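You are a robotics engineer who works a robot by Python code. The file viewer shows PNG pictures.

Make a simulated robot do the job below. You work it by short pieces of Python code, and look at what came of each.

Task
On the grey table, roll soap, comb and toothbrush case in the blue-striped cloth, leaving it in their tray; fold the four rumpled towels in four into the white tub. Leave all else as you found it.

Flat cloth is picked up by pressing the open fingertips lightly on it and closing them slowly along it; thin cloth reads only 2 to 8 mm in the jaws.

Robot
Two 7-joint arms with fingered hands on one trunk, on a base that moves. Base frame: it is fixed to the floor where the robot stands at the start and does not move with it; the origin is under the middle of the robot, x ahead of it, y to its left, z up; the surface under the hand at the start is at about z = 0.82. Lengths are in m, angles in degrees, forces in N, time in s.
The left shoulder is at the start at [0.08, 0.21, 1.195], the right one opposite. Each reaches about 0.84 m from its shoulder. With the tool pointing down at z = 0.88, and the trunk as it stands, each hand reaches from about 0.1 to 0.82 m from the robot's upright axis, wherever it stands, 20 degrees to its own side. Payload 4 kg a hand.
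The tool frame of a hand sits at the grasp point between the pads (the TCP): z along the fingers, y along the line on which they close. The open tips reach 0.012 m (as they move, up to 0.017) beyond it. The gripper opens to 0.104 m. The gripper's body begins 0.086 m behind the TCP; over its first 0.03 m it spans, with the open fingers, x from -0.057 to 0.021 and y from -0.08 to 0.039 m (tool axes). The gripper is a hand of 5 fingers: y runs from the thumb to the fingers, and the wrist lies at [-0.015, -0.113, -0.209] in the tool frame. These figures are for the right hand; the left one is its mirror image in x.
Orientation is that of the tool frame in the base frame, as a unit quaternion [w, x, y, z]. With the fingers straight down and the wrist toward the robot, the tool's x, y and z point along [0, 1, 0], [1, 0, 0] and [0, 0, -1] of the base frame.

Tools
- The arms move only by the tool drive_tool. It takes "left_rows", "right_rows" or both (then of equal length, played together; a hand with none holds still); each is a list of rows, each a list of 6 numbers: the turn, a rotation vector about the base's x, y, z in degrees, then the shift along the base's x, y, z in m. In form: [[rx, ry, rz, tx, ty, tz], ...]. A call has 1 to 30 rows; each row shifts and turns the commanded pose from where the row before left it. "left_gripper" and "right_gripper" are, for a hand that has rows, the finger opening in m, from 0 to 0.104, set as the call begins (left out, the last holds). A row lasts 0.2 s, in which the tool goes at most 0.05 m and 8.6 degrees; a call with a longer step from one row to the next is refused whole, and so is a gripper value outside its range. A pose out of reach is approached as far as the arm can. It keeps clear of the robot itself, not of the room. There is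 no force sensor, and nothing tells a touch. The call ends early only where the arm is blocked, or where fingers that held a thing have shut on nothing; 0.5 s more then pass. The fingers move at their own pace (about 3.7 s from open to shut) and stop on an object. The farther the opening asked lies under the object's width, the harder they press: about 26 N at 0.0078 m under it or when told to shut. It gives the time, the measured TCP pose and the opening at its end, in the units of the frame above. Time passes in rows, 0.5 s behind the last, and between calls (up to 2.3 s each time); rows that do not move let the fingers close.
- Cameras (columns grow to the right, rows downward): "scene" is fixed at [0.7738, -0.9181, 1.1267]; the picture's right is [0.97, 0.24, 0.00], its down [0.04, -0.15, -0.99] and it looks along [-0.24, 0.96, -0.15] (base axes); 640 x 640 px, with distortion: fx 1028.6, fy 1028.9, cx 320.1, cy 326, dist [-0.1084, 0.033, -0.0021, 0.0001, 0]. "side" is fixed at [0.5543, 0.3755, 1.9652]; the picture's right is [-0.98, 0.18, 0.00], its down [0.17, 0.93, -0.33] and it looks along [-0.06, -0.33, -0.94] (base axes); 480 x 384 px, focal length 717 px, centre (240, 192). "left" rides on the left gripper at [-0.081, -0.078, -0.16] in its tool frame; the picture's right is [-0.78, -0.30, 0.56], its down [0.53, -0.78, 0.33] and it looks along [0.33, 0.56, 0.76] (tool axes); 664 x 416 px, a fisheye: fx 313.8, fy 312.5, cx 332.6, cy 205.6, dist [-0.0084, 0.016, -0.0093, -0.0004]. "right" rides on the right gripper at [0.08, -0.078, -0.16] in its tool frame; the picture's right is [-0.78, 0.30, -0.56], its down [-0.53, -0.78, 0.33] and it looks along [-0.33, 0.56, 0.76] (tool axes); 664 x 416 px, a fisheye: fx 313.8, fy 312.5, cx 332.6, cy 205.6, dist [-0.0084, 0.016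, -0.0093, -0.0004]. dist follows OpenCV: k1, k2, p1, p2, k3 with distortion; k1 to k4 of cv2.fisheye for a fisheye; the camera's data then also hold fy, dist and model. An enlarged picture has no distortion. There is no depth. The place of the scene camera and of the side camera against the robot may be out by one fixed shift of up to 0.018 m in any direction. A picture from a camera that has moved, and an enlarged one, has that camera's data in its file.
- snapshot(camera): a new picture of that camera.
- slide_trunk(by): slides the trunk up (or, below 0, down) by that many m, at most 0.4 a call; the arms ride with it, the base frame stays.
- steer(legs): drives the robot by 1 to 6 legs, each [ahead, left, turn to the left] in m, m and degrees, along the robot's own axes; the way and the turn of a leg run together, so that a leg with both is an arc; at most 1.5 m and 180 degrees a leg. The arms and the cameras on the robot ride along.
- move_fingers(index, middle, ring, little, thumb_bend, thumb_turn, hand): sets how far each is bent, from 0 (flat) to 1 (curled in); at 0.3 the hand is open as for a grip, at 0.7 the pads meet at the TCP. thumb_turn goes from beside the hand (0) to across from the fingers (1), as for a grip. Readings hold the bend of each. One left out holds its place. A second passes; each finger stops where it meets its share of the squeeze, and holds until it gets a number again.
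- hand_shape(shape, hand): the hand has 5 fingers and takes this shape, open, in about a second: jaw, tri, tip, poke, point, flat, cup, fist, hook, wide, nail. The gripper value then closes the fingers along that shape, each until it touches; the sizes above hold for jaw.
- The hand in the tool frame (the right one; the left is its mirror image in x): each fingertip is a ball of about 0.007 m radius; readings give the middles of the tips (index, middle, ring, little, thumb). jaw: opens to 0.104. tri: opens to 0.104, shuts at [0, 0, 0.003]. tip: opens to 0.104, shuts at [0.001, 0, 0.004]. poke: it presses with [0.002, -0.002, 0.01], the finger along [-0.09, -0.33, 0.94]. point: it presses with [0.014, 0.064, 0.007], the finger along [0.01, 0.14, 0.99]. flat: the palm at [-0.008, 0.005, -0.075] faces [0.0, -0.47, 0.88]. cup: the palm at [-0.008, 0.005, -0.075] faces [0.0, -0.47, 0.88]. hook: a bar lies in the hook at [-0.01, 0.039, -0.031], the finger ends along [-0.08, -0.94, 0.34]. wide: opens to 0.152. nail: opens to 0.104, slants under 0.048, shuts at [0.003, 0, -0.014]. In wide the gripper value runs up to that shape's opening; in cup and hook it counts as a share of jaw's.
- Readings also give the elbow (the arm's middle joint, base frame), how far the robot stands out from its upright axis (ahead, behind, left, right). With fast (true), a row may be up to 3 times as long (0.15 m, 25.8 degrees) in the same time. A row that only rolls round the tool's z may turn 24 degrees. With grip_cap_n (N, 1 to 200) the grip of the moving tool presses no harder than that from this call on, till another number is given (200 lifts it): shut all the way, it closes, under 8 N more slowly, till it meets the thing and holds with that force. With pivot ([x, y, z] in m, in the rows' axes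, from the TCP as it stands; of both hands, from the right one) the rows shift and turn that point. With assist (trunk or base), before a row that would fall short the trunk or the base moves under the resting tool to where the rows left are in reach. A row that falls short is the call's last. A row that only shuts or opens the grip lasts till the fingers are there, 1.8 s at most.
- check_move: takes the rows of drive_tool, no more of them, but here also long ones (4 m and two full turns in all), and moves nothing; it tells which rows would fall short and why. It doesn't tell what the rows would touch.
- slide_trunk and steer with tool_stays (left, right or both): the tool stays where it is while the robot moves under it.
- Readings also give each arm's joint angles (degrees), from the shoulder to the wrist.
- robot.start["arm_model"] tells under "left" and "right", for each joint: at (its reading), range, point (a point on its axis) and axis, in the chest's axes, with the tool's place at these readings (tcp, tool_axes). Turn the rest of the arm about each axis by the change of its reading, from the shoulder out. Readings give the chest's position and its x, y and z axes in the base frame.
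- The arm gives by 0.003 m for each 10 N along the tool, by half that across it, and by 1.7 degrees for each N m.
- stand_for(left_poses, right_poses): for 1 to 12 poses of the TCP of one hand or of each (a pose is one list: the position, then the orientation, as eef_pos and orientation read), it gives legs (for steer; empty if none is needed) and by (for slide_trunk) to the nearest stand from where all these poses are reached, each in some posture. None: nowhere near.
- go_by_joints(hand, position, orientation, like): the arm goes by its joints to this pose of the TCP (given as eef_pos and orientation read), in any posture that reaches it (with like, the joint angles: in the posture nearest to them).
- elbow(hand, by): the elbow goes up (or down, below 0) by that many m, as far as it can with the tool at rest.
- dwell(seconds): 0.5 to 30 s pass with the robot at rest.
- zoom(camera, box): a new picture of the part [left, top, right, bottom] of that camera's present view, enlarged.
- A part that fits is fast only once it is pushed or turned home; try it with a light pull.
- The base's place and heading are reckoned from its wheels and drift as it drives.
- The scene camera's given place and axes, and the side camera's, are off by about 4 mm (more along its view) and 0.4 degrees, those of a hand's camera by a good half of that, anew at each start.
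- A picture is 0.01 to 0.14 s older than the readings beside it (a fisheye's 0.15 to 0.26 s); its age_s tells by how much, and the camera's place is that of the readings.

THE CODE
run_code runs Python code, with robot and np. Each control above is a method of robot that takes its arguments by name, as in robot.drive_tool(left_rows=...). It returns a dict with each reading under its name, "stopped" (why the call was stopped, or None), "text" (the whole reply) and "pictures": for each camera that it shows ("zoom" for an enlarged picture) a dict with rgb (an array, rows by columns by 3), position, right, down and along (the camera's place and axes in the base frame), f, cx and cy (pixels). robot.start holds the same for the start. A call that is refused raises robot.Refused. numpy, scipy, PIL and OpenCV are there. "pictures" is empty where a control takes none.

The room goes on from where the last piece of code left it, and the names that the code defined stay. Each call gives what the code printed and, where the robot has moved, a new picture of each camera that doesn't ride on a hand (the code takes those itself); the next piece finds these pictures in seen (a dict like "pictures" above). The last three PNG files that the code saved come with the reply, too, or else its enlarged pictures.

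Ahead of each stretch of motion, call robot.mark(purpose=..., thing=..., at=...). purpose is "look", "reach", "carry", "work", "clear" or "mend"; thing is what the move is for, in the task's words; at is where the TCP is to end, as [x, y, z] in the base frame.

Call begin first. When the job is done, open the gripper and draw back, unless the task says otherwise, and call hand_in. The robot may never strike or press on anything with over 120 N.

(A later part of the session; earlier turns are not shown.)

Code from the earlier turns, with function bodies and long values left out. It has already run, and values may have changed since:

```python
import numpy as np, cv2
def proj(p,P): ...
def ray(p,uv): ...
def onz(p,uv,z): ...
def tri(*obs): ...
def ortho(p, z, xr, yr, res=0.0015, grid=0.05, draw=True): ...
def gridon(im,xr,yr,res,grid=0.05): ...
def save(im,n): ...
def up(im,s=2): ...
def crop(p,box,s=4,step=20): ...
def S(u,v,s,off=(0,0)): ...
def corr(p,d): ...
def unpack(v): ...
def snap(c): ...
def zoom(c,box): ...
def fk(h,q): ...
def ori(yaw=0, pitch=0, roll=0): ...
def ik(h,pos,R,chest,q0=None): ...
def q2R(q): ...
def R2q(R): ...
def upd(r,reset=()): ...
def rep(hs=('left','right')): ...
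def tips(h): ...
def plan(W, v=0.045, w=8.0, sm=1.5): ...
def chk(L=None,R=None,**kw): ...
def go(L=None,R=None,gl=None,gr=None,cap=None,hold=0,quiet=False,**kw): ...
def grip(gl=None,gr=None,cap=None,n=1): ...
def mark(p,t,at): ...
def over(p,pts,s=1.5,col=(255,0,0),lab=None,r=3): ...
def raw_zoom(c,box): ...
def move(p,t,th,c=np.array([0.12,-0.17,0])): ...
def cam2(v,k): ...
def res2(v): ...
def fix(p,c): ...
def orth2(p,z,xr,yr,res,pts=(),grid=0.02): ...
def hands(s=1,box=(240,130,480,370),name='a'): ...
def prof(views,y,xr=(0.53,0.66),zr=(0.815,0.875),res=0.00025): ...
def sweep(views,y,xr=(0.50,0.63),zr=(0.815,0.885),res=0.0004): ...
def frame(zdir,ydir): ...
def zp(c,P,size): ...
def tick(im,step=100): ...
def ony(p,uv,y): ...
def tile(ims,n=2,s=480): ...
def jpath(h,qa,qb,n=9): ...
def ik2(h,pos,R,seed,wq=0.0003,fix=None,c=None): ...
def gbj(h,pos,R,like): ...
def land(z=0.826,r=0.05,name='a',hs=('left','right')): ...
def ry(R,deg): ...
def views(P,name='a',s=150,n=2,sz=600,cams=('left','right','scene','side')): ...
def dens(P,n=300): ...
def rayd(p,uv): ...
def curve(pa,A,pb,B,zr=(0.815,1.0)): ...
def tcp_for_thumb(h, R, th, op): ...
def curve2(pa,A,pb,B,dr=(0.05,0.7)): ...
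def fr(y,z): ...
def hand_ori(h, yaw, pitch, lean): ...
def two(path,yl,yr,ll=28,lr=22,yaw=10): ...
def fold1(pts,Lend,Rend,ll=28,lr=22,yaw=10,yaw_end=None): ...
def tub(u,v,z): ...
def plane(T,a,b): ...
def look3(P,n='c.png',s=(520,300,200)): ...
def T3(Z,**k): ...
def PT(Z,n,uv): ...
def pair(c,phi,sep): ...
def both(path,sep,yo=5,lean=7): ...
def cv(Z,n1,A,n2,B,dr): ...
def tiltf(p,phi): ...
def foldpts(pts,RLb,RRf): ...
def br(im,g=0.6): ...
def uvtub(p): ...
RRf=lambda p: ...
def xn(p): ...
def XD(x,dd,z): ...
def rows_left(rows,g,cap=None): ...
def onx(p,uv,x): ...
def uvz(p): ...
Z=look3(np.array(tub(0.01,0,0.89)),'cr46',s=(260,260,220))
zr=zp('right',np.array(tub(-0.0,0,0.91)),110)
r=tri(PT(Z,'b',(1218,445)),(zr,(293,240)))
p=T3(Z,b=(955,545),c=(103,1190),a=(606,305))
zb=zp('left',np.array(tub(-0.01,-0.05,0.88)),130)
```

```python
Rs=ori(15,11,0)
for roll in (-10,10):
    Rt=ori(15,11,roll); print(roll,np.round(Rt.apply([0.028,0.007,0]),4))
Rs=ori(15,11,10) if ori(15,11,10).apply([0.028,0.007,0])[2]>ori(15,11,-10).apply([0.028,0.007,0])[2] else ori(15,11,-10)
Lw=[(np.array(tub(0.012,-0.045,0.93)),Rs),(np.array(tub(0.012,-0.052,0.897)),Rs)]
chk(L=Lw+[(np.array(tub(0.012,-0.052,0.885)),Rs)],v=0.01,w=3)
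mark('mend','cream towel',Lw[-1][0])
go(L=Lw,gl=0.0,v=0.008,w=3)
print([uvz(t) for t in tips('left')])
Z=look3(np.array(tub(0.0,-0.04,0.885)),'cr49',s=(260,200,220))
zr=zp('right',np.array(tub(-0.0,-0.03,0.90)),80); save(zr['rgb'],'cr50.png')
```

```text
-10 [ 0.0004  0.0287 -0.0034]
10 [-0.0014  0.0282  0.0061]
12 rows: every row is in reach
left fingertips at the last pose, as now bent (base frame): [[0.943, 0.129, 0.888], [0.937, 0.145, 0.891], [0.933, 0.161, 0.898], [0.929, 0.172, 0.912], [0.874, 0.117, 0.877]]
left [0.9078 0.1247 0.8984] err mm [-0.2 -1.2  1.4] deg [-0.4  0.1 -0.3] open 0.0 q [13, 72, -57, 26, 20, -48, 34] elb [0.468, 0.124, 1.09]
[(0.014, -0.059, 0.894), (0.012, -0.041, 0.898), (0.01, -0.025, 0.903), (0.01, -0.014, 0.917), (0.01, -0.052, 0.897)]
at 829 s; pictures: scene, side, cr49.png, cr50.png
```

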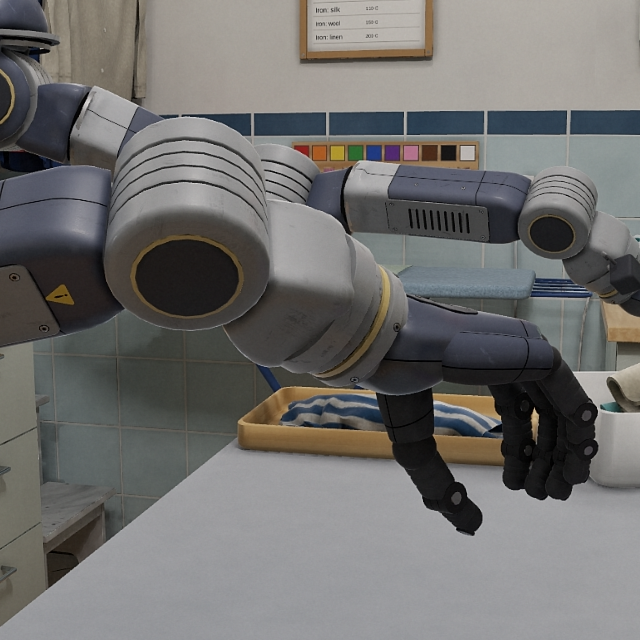

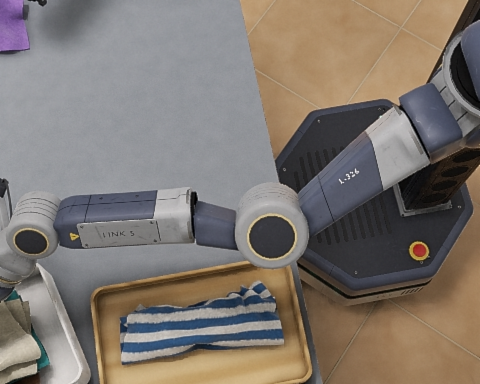

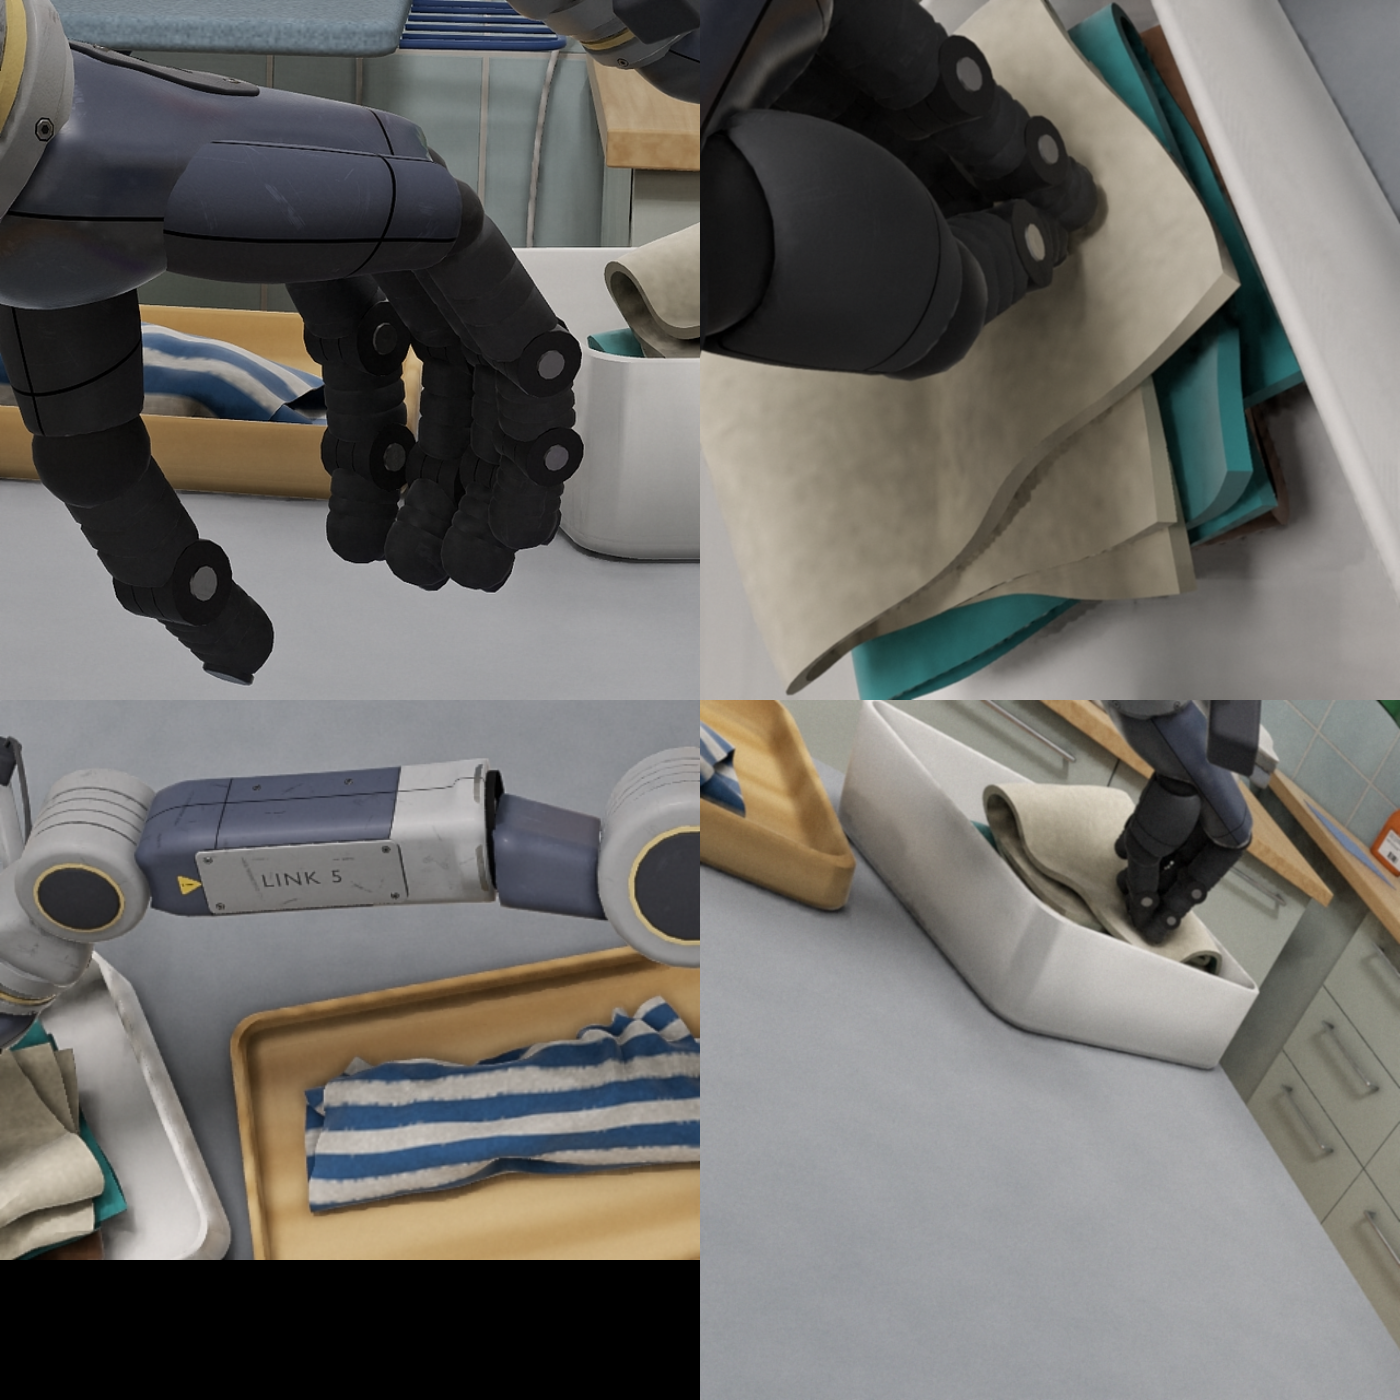

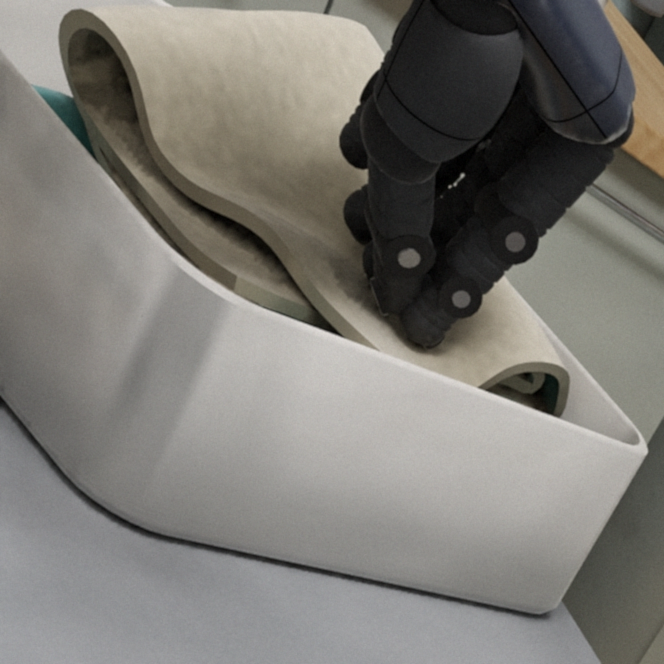

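```python
for nm,o,nw in [('L1',(486,254),(1239,285)),('L2',(411,497),(1175,522)),('L3',(425,570),(1195,590))]:
    r=tri((zb,o),PT(Z,'b',nw)); print(nm,uvz(r[0]),np.round(r[1],4))
mark('mend','cream towel',tub(-0.005,-0.04,0.891))
go(L=[(np.array(tub(0.011,-0.052,0.891)),Rs),(np.array(tub(-0.006,-0.040,0.891)),Rs)],v=0.004,sm=1)
Z0=Z
Z=look3(np.array(tub(-0.01,-0.04,0.885)),'cr51',s=(260,200,220))
zr=zp('right',np.array(tub(-0.0,-0.03,0.90)),80); save(zr['rgb'],'cr52.png')
```

```text
L1 (-0.021, -0.086, 0.886) [0.0013 0.0013]
L2 (-0.049, -0.053, 0.877) [0.0013 0.0013]
L3 (-0.058, -0.048, 0.87) [0.0013 0.0013]
left [0.8864 0.1317 0.8925] err mm [-1.2 -1.1  1.5] deg [-0.4  0.1 -0.3] open 0.0 q [19, 68, -58, 37, 17, -52, 36] elb [0.451, 0.148, 1.0701]
at 831 s; pictures: scene, side, cr51.png, cr52.png
```

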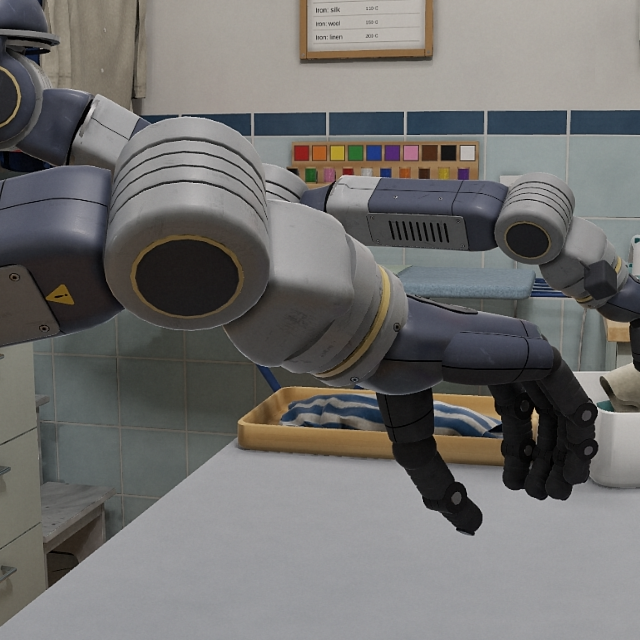

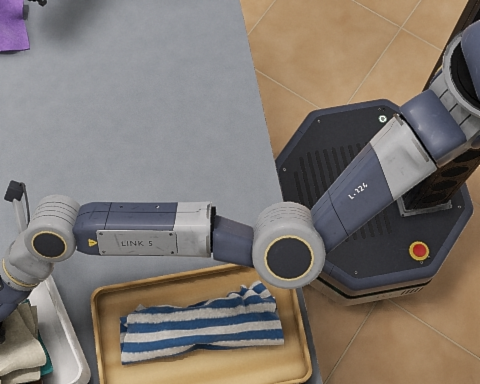

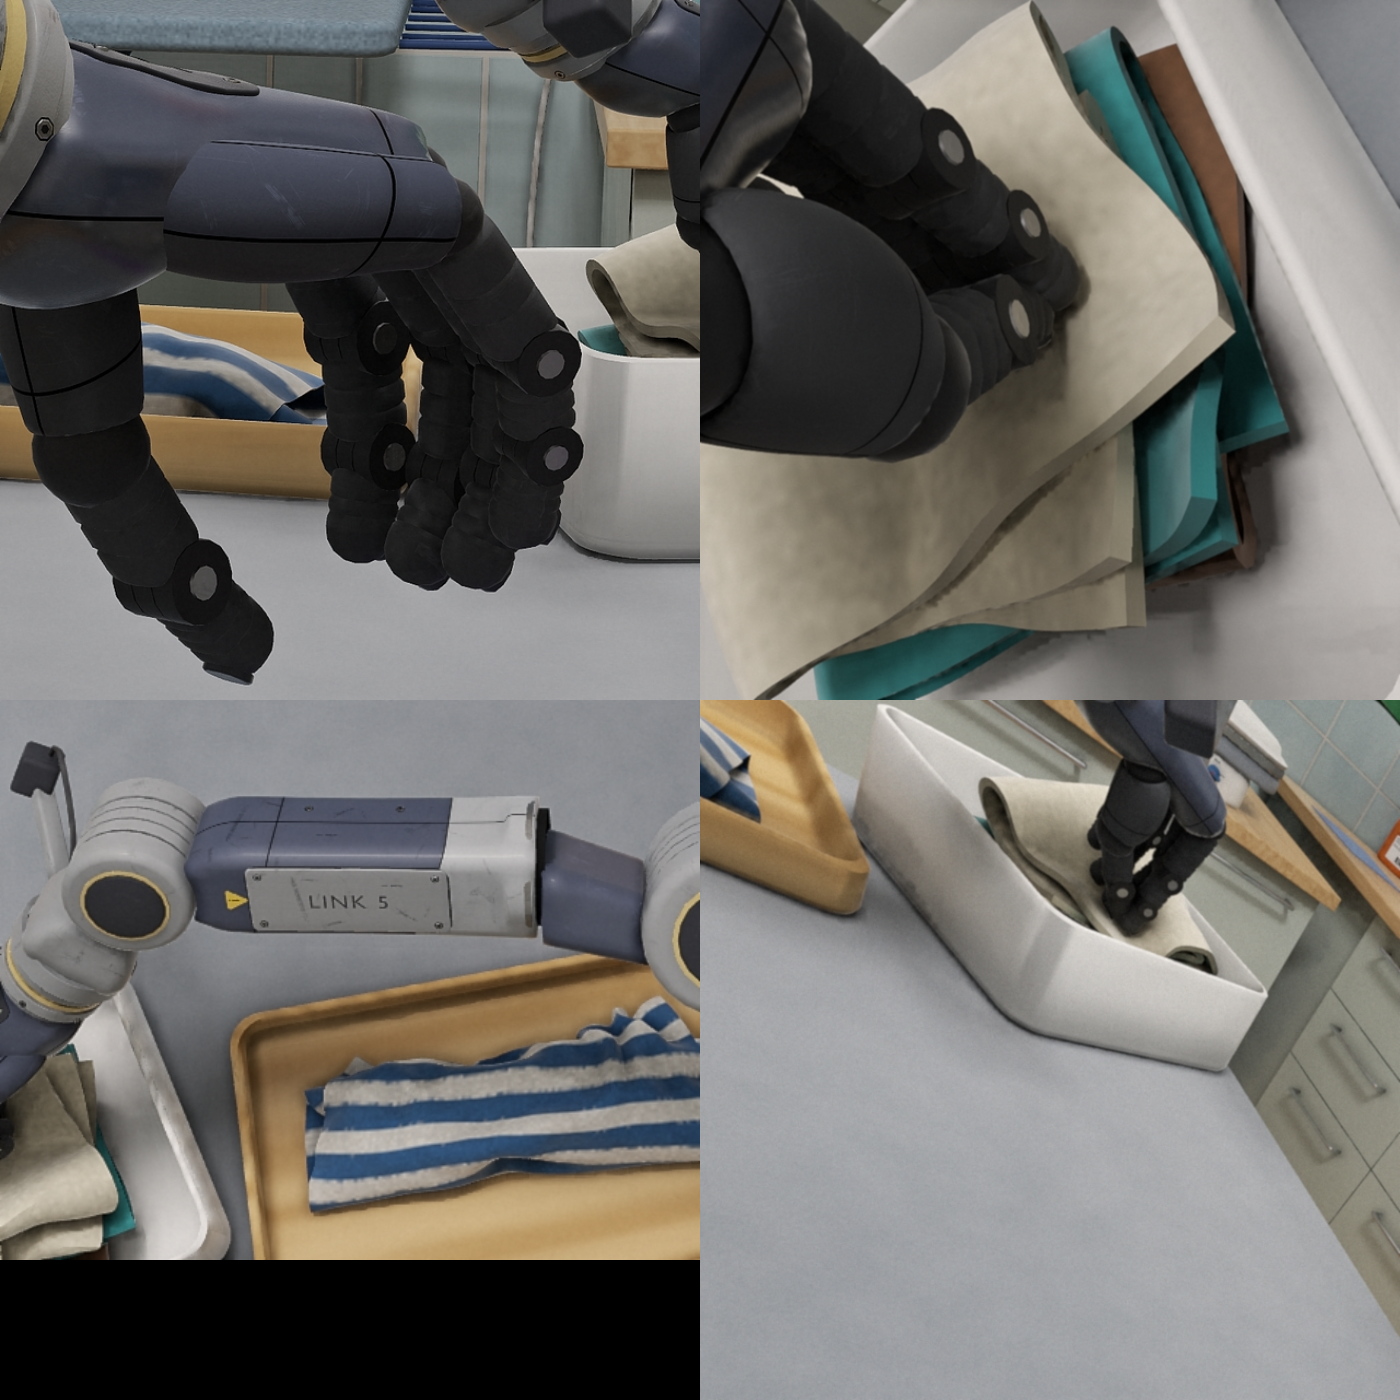

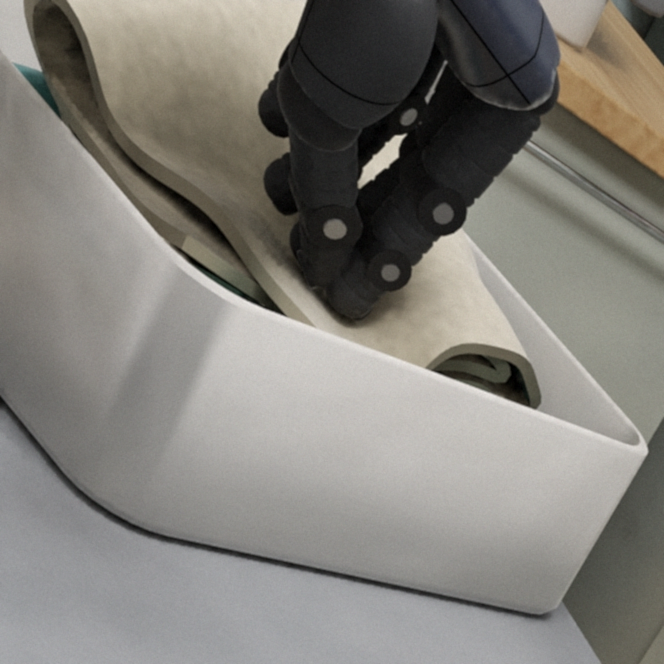

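```python
for nm,uv,z in [('L1',(1234,330),0.884),('L2',(1128,562),0.877),('L3',(1145,625),0.870),('teal top',(1216,502),0.885),('teal 2',(1240,535),0.858),('teal low',(1289,432),0.848),('brown',(1252,568),0.835)]:
    print(nm,uvz(onz(*PT(Z,'b',uv),z)))
print('before')
for nm,uv,z in [('L1',(1239,285),0.886),('L2',(1175,522),0.877),('L3',(1195,590),0.870),('teal top',(1251,472),0.885),('teal 2',(1277,500),0.858),('teal low',(1303,378),0.848),('brown',(1283,525),0.835)]:
    print(nm,uvz(onz(*PT(Z0,'b',uv),z)))
```

```text
L1 (-0.034, -0.079, 0.884)
L2 (-0.058, -0.04, 0.877)
L3 (-0.066, -0.035, 0.87)
teal top (-0.059, -0.066, 0.885)
teal 2 (-0.055, -0.052, 0.858)
teal low (-0.038, -0.064, 0.848)
brown (-0.054, -0.039, 0.835)
before
L1 (-0.02, -0.086, 0.886)
L2 (-0.048, -0.053, 0.877)
L3 (-0.057, -0.049, 0.87)
teal top (-0.048, -0.076, 0.885)
teal 2 (-0.046, -0.064, 0.858)
teal low (-0.024, -0.073, 0.848)
brown (-0.044, -0.05, 0.835)
at 831 s; pictures: none, as the robot has not moved
```

```python
zb=zp('left',np.array(tub(-0.035,-0.06,0.875)),70); zb2=zp('left',np.array(tub(0.04,-0.055,0.875)),80)
save(tile([br(zb['rgb']),br(zb2['rgb'])],2,800),'cr53.png')
```

```text
at 831 s; pictures: cr53.png
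```

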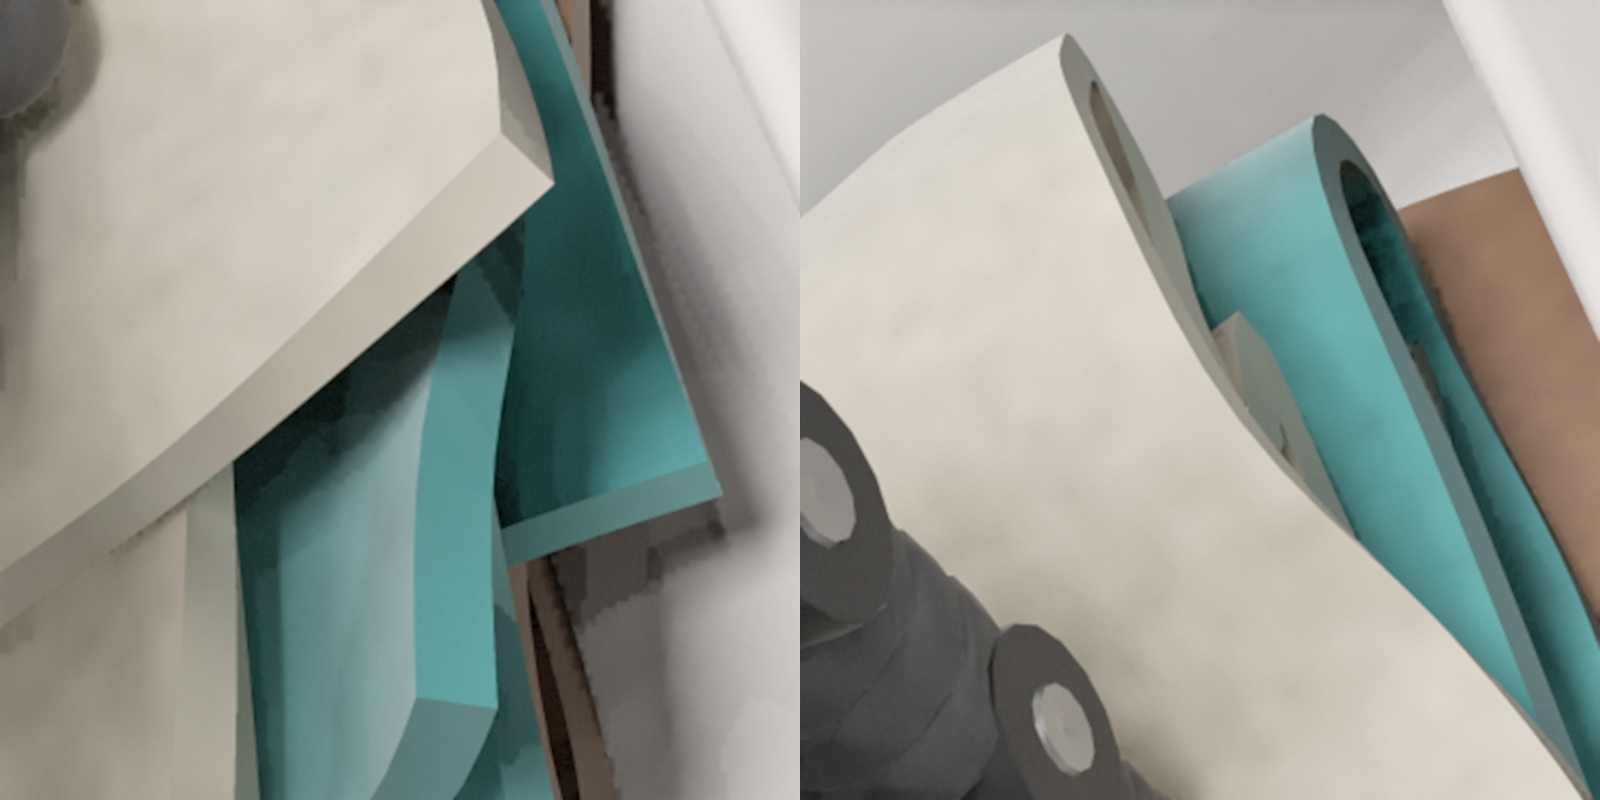

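```python
Rs=ori(22,22,4)
Lw=[(np.array(tub(-0.008,-0.043,0.912)),ori(17,14,8)),(np.array(tub(-0.024,-0.061,0.916)),Rs)]
mark('mend','cream towel',tub(-0.024,-0.061,0.892))
go(L=Lw[:1],v=0.008,quiet=True)
go(L=Lw[1:],gl=0.045,v=0.004,w=2,hold=2)
print([uvz(t) for t in tips('left')])
Z=look3(np.array(tub(-0.035,-0.06,0.885)),'cr54',s=(260,150,220))
```

```text
left [0.8746 0.1067 0.9176] err mm [-1.  -1.2  1.6] deg [-0.5 -0.  -0.2] open 0.0459 q [24, 61, -62, 54, 2, -56, 57] elb [0.428, 0.164, 1.043]
[(0.004, -0.065, 0.925), (0.002, -0.047, 0.925), (-0.002, -0.03, 0.93), (-0.006, -0.016, 0.943), (-0.052, -0.065, 0.903)]
at 835 s; pictures: scene, side, cr54.png
```

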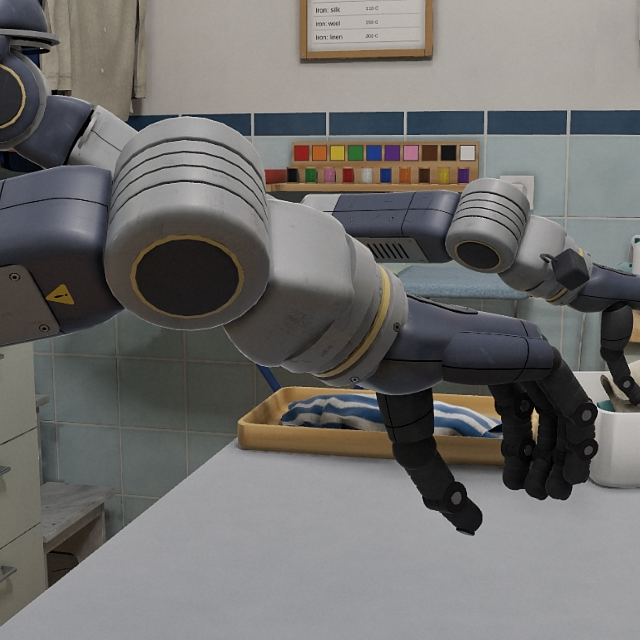

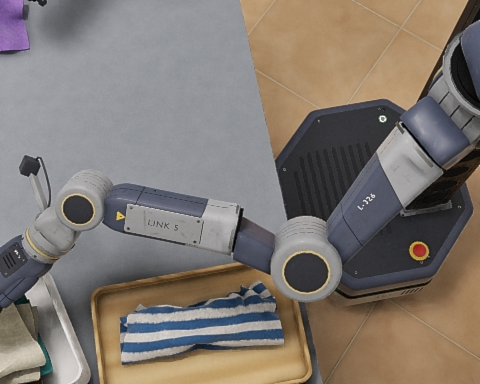

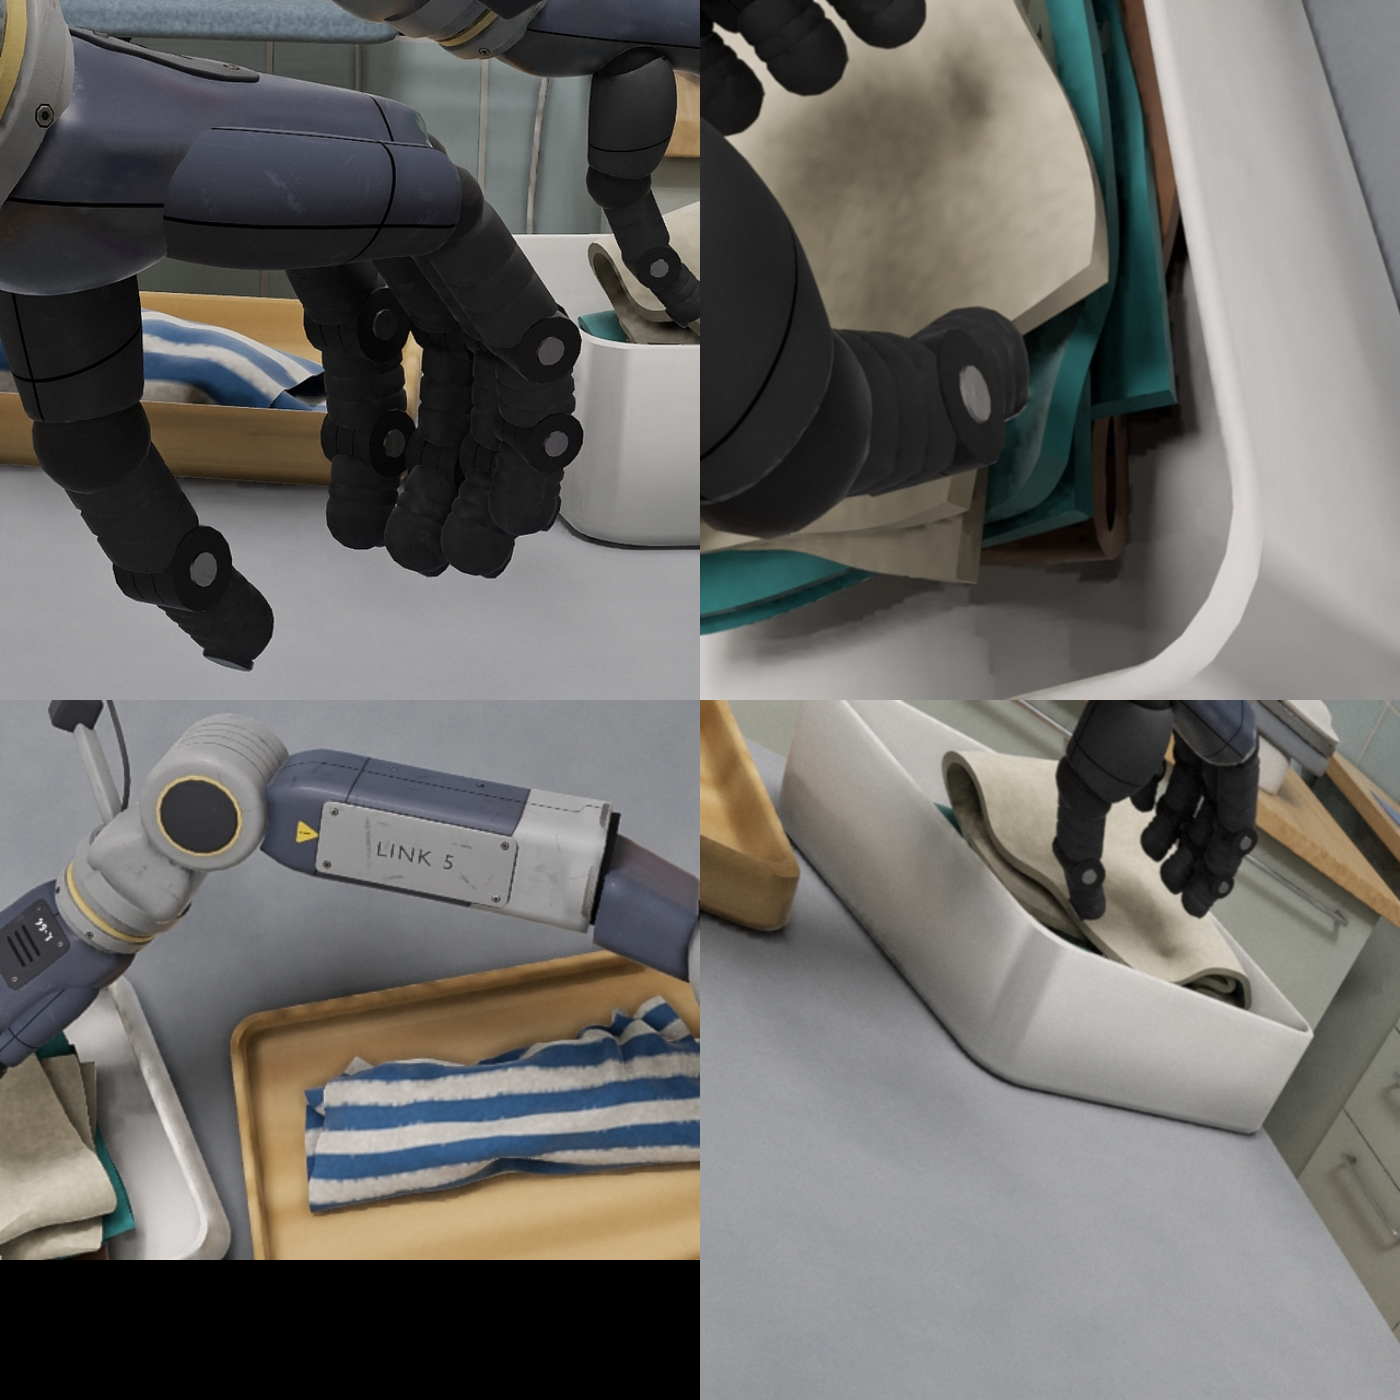

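```python
s=zb['rgb'].shape[1]/800
print('A',[uvz(onz(*PT(Z,'b',(1108,283)),z)) for z in (0.876,0.882)], 'edge',[uvz(onz(*PT(Z,'b',(1025,335)),z)) for z in (0.876,0.882)])
mark('mend','cream towel',tub(-0.024,-0.060,0.886))
go(L=[(np.array(tub(-0.025,-0.060,0.886)),Rs)],v=0.007)
print([uvz(t) for t in tips('left')])
Z=look3(np.array(tub(-0.035,-0.06,0.885)),'cr55',s=(260,150,220))
```

```text
A [(-0.029, -0.07, 0.876), (-0.034, -0.074, 0.882)] edge [(-0.033, -0.053, 0.876), (-0.037, -0.057, 0.882)]
left [0.874  0.1081 0.8873] err mm [-0.4 -0.5  1.3] deg [-0.5  0.1 -0.2] open 0.0459 q [23, 59, -62, 51, -1, -53, 60] elb [0.423, 0.159, 1.032]
[(0.004, -0.063, 0.894), (0.002, -0.045, 0.895), (-0.002, -0.029, 0.9), (-0.006, -0.015, 0.912), (-0.052, -0.063, 0.873)]
at 837 s; pictures: scene, side, cr55.png
```

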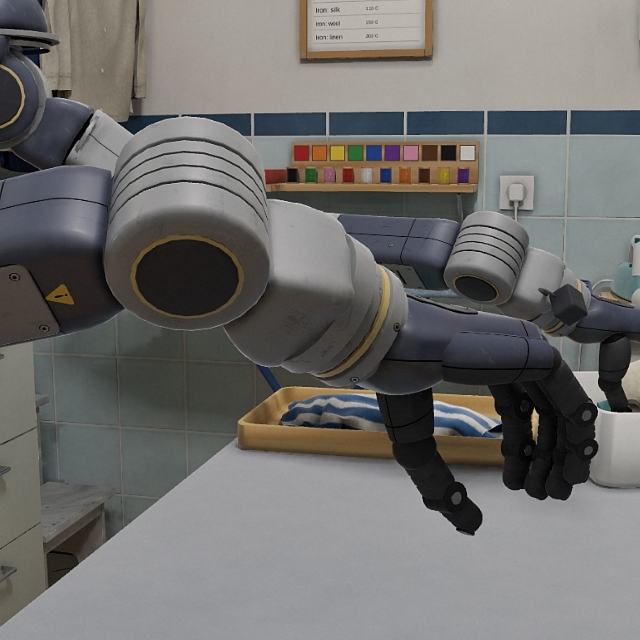

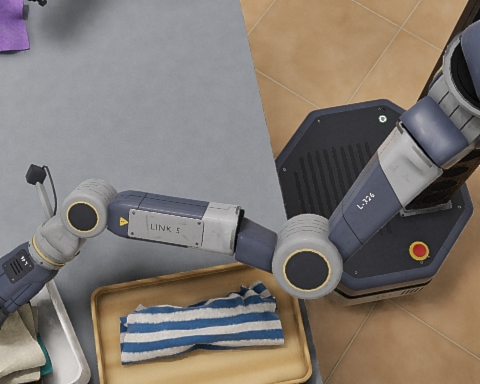

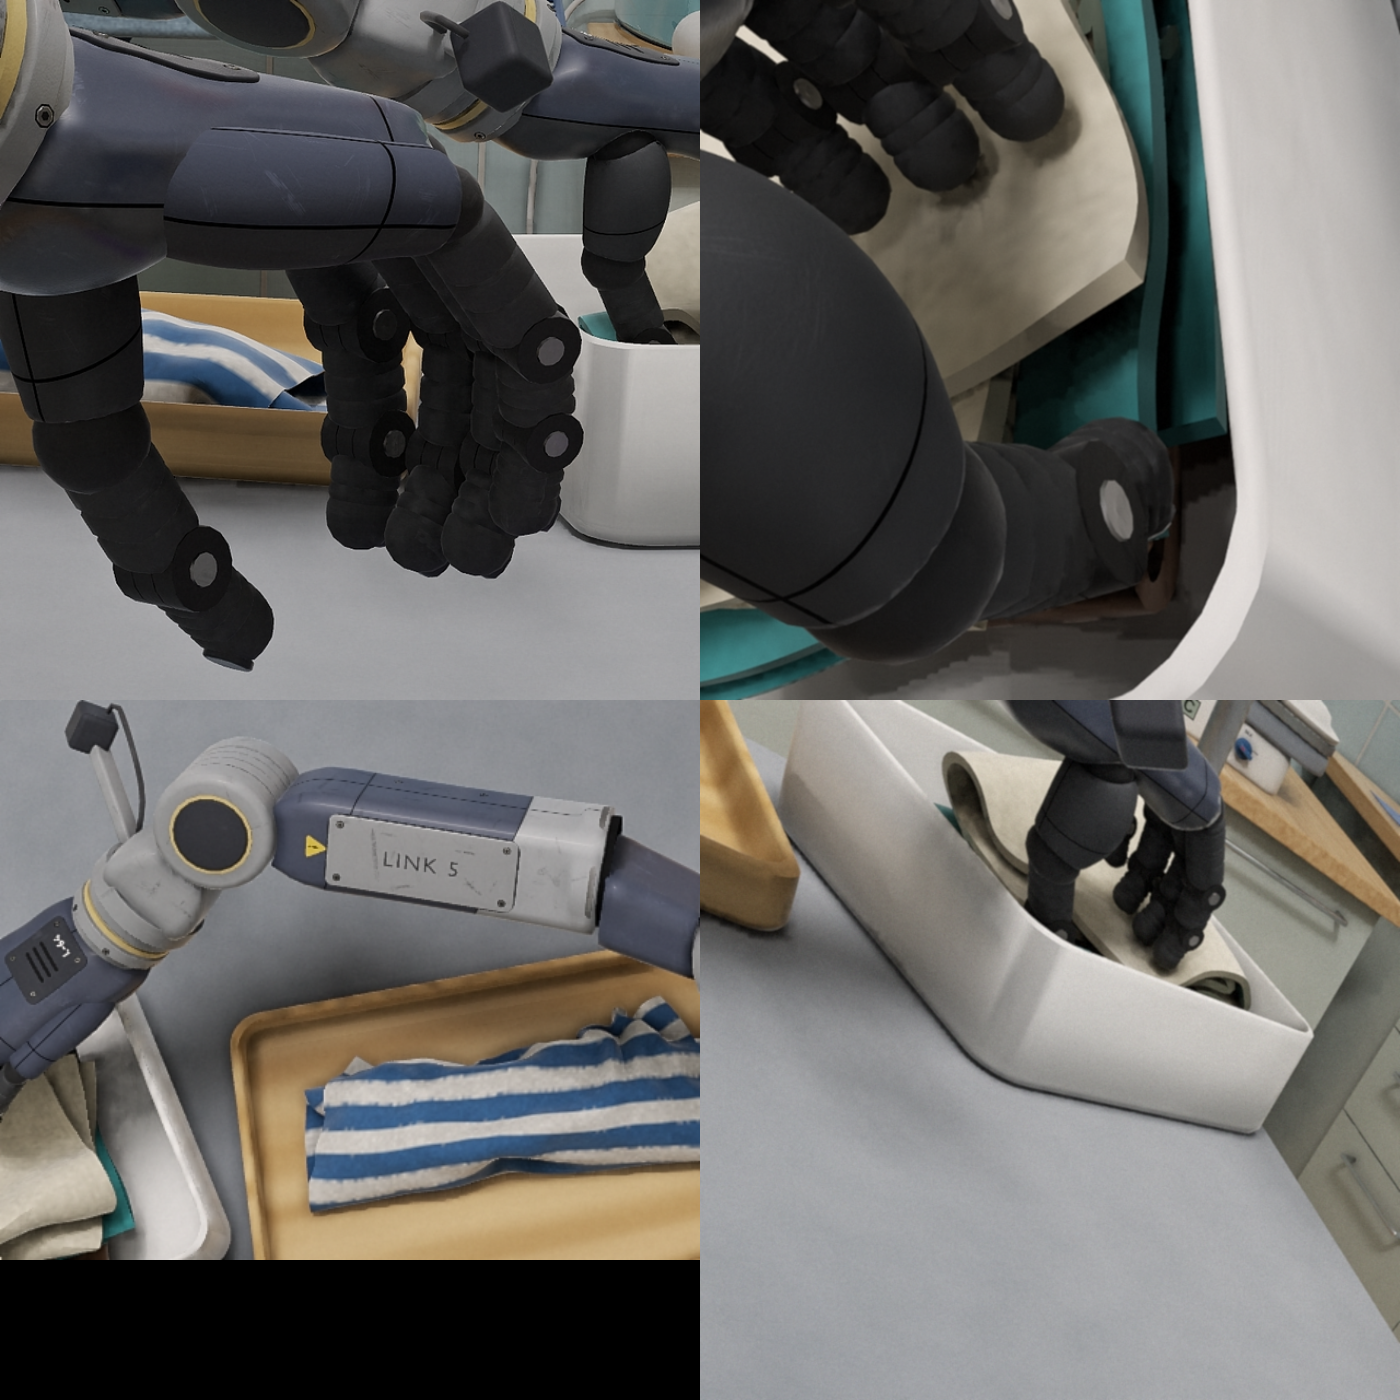

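```python
mark('mend','cream towel',tub(-0.016,-0.057,0.884))
go(L=[(np.array(tub(-0.016,-0.057,0.8835)),Rs)],gl=0.0,cap=20,v=0.002,sm=1,hold=4)
grip(gl=0.0,n=1)
T=tips('left'); print([uvz(t) for t in T],np.linalg.norm(np.array(T[0])-np.array(T[4])))
Z=look3(np.array(tub(-0.025,-0.06,0.885)),'cr56',s=(260,150,220))
```

```text
left [0.8812 0.1129 0.8855] err mm [-1.1 -0.9  2. ] deg [-0.6  0.  -0.2] open 0.0 q [22, 60, -61, 48, -1, -51, 60] elb [0.427, 0.156, 1.036]
left [0.8812 0.1129 0.8855] err mm [-1.1 -0.9  2. ] deg [-0.6  0.  -0.2] open 0.0 q [22, 60, -61, 48, -1, -51, 60] elb [0.427, 0.156, 1.036]
[(-0.01, -0.063, 0.882), (-0.016, -0.046, 0.881), (-0.021, -0.029, 0.886), (-0.027, -0.016, 0.9), (-0.025, -0.059, 0.878)] 0.01565023961477904
at 842 s; pictures: scene, side, cr56.png
```

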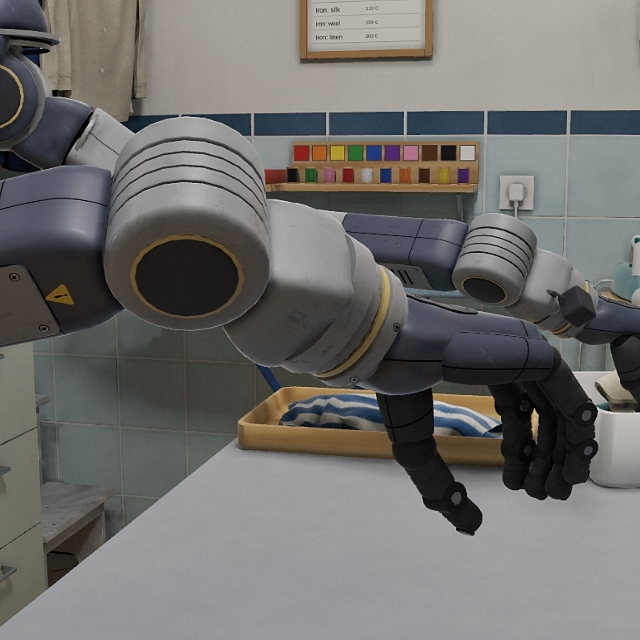

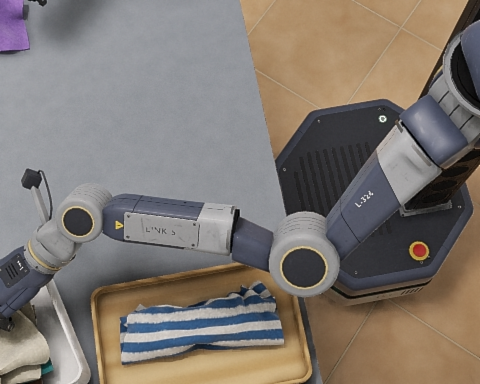

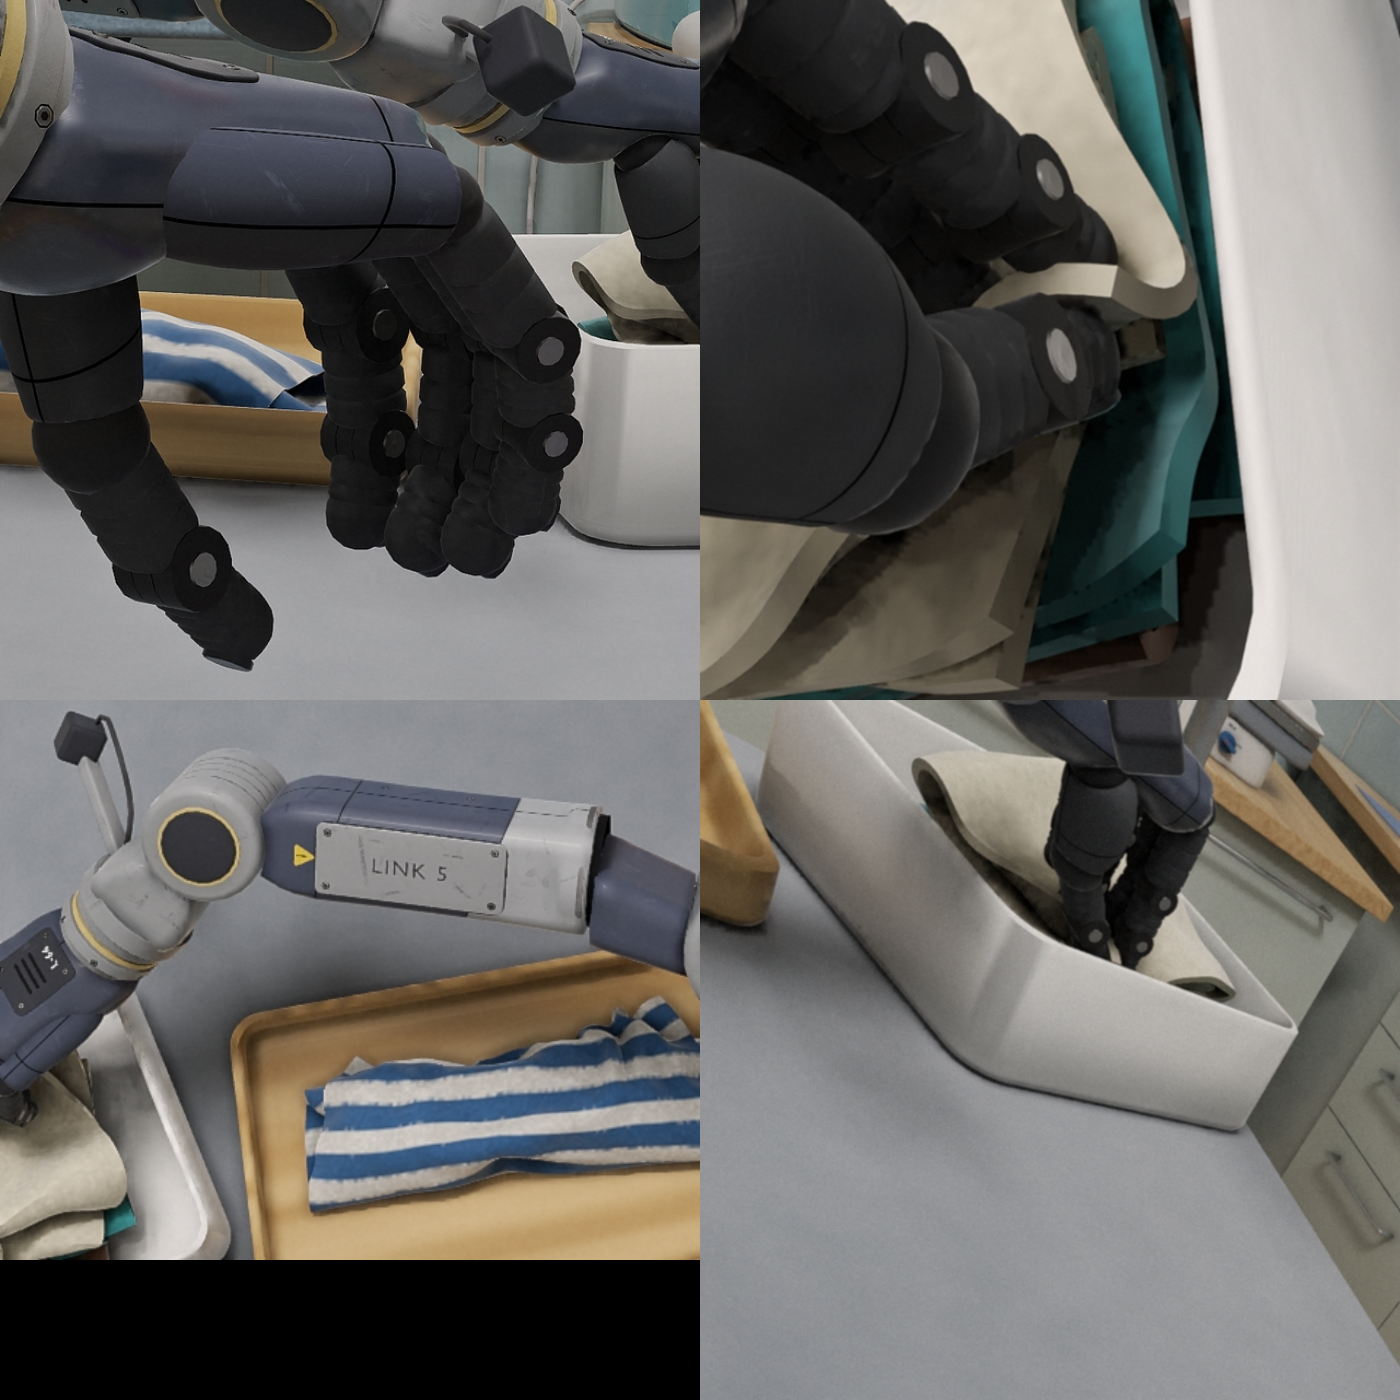

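```python
Z0=Z
mark('mend','cream towel',tub(-0.026,-0.045,0.912))
go(L=[(np.array(tub(-0.018,-0.055,0.90)),Rs),(np.array(tub(-0.026,-0.045,0.912)),Rs)],v=0.006)
Z=look3(np.array(tub(-0.025,-0.05,0.88)),'cr57',s=(260,170,220))
for nm,uv,z in [('D',(1162,358),0.866),('B',(1010,632),0.877),('C',(1022,693),0.870),('teal',(1178,548),0.880)]:
    print(nm,uvz(onz(*PT(Z0,'b',uv),z)))
```

```text
left [0.8692 0.1224 0.914 ] err mm [-0.3 -0.4  2. ] deg [-0.6  0.  -0.2] open 0.0 q [27, 60, -62, 55, 2, -55, 56] elb [0.42, 0.174, 1.039]
D (-0.022, -0.066, 0.866)
B (-0.062, -0.048, 0.877)
C (-0.066, -0.044, 0.87)
teal (-0.061, -0.077, 0.88)
at 844 s; pictures: scene, side, cr57.png
```

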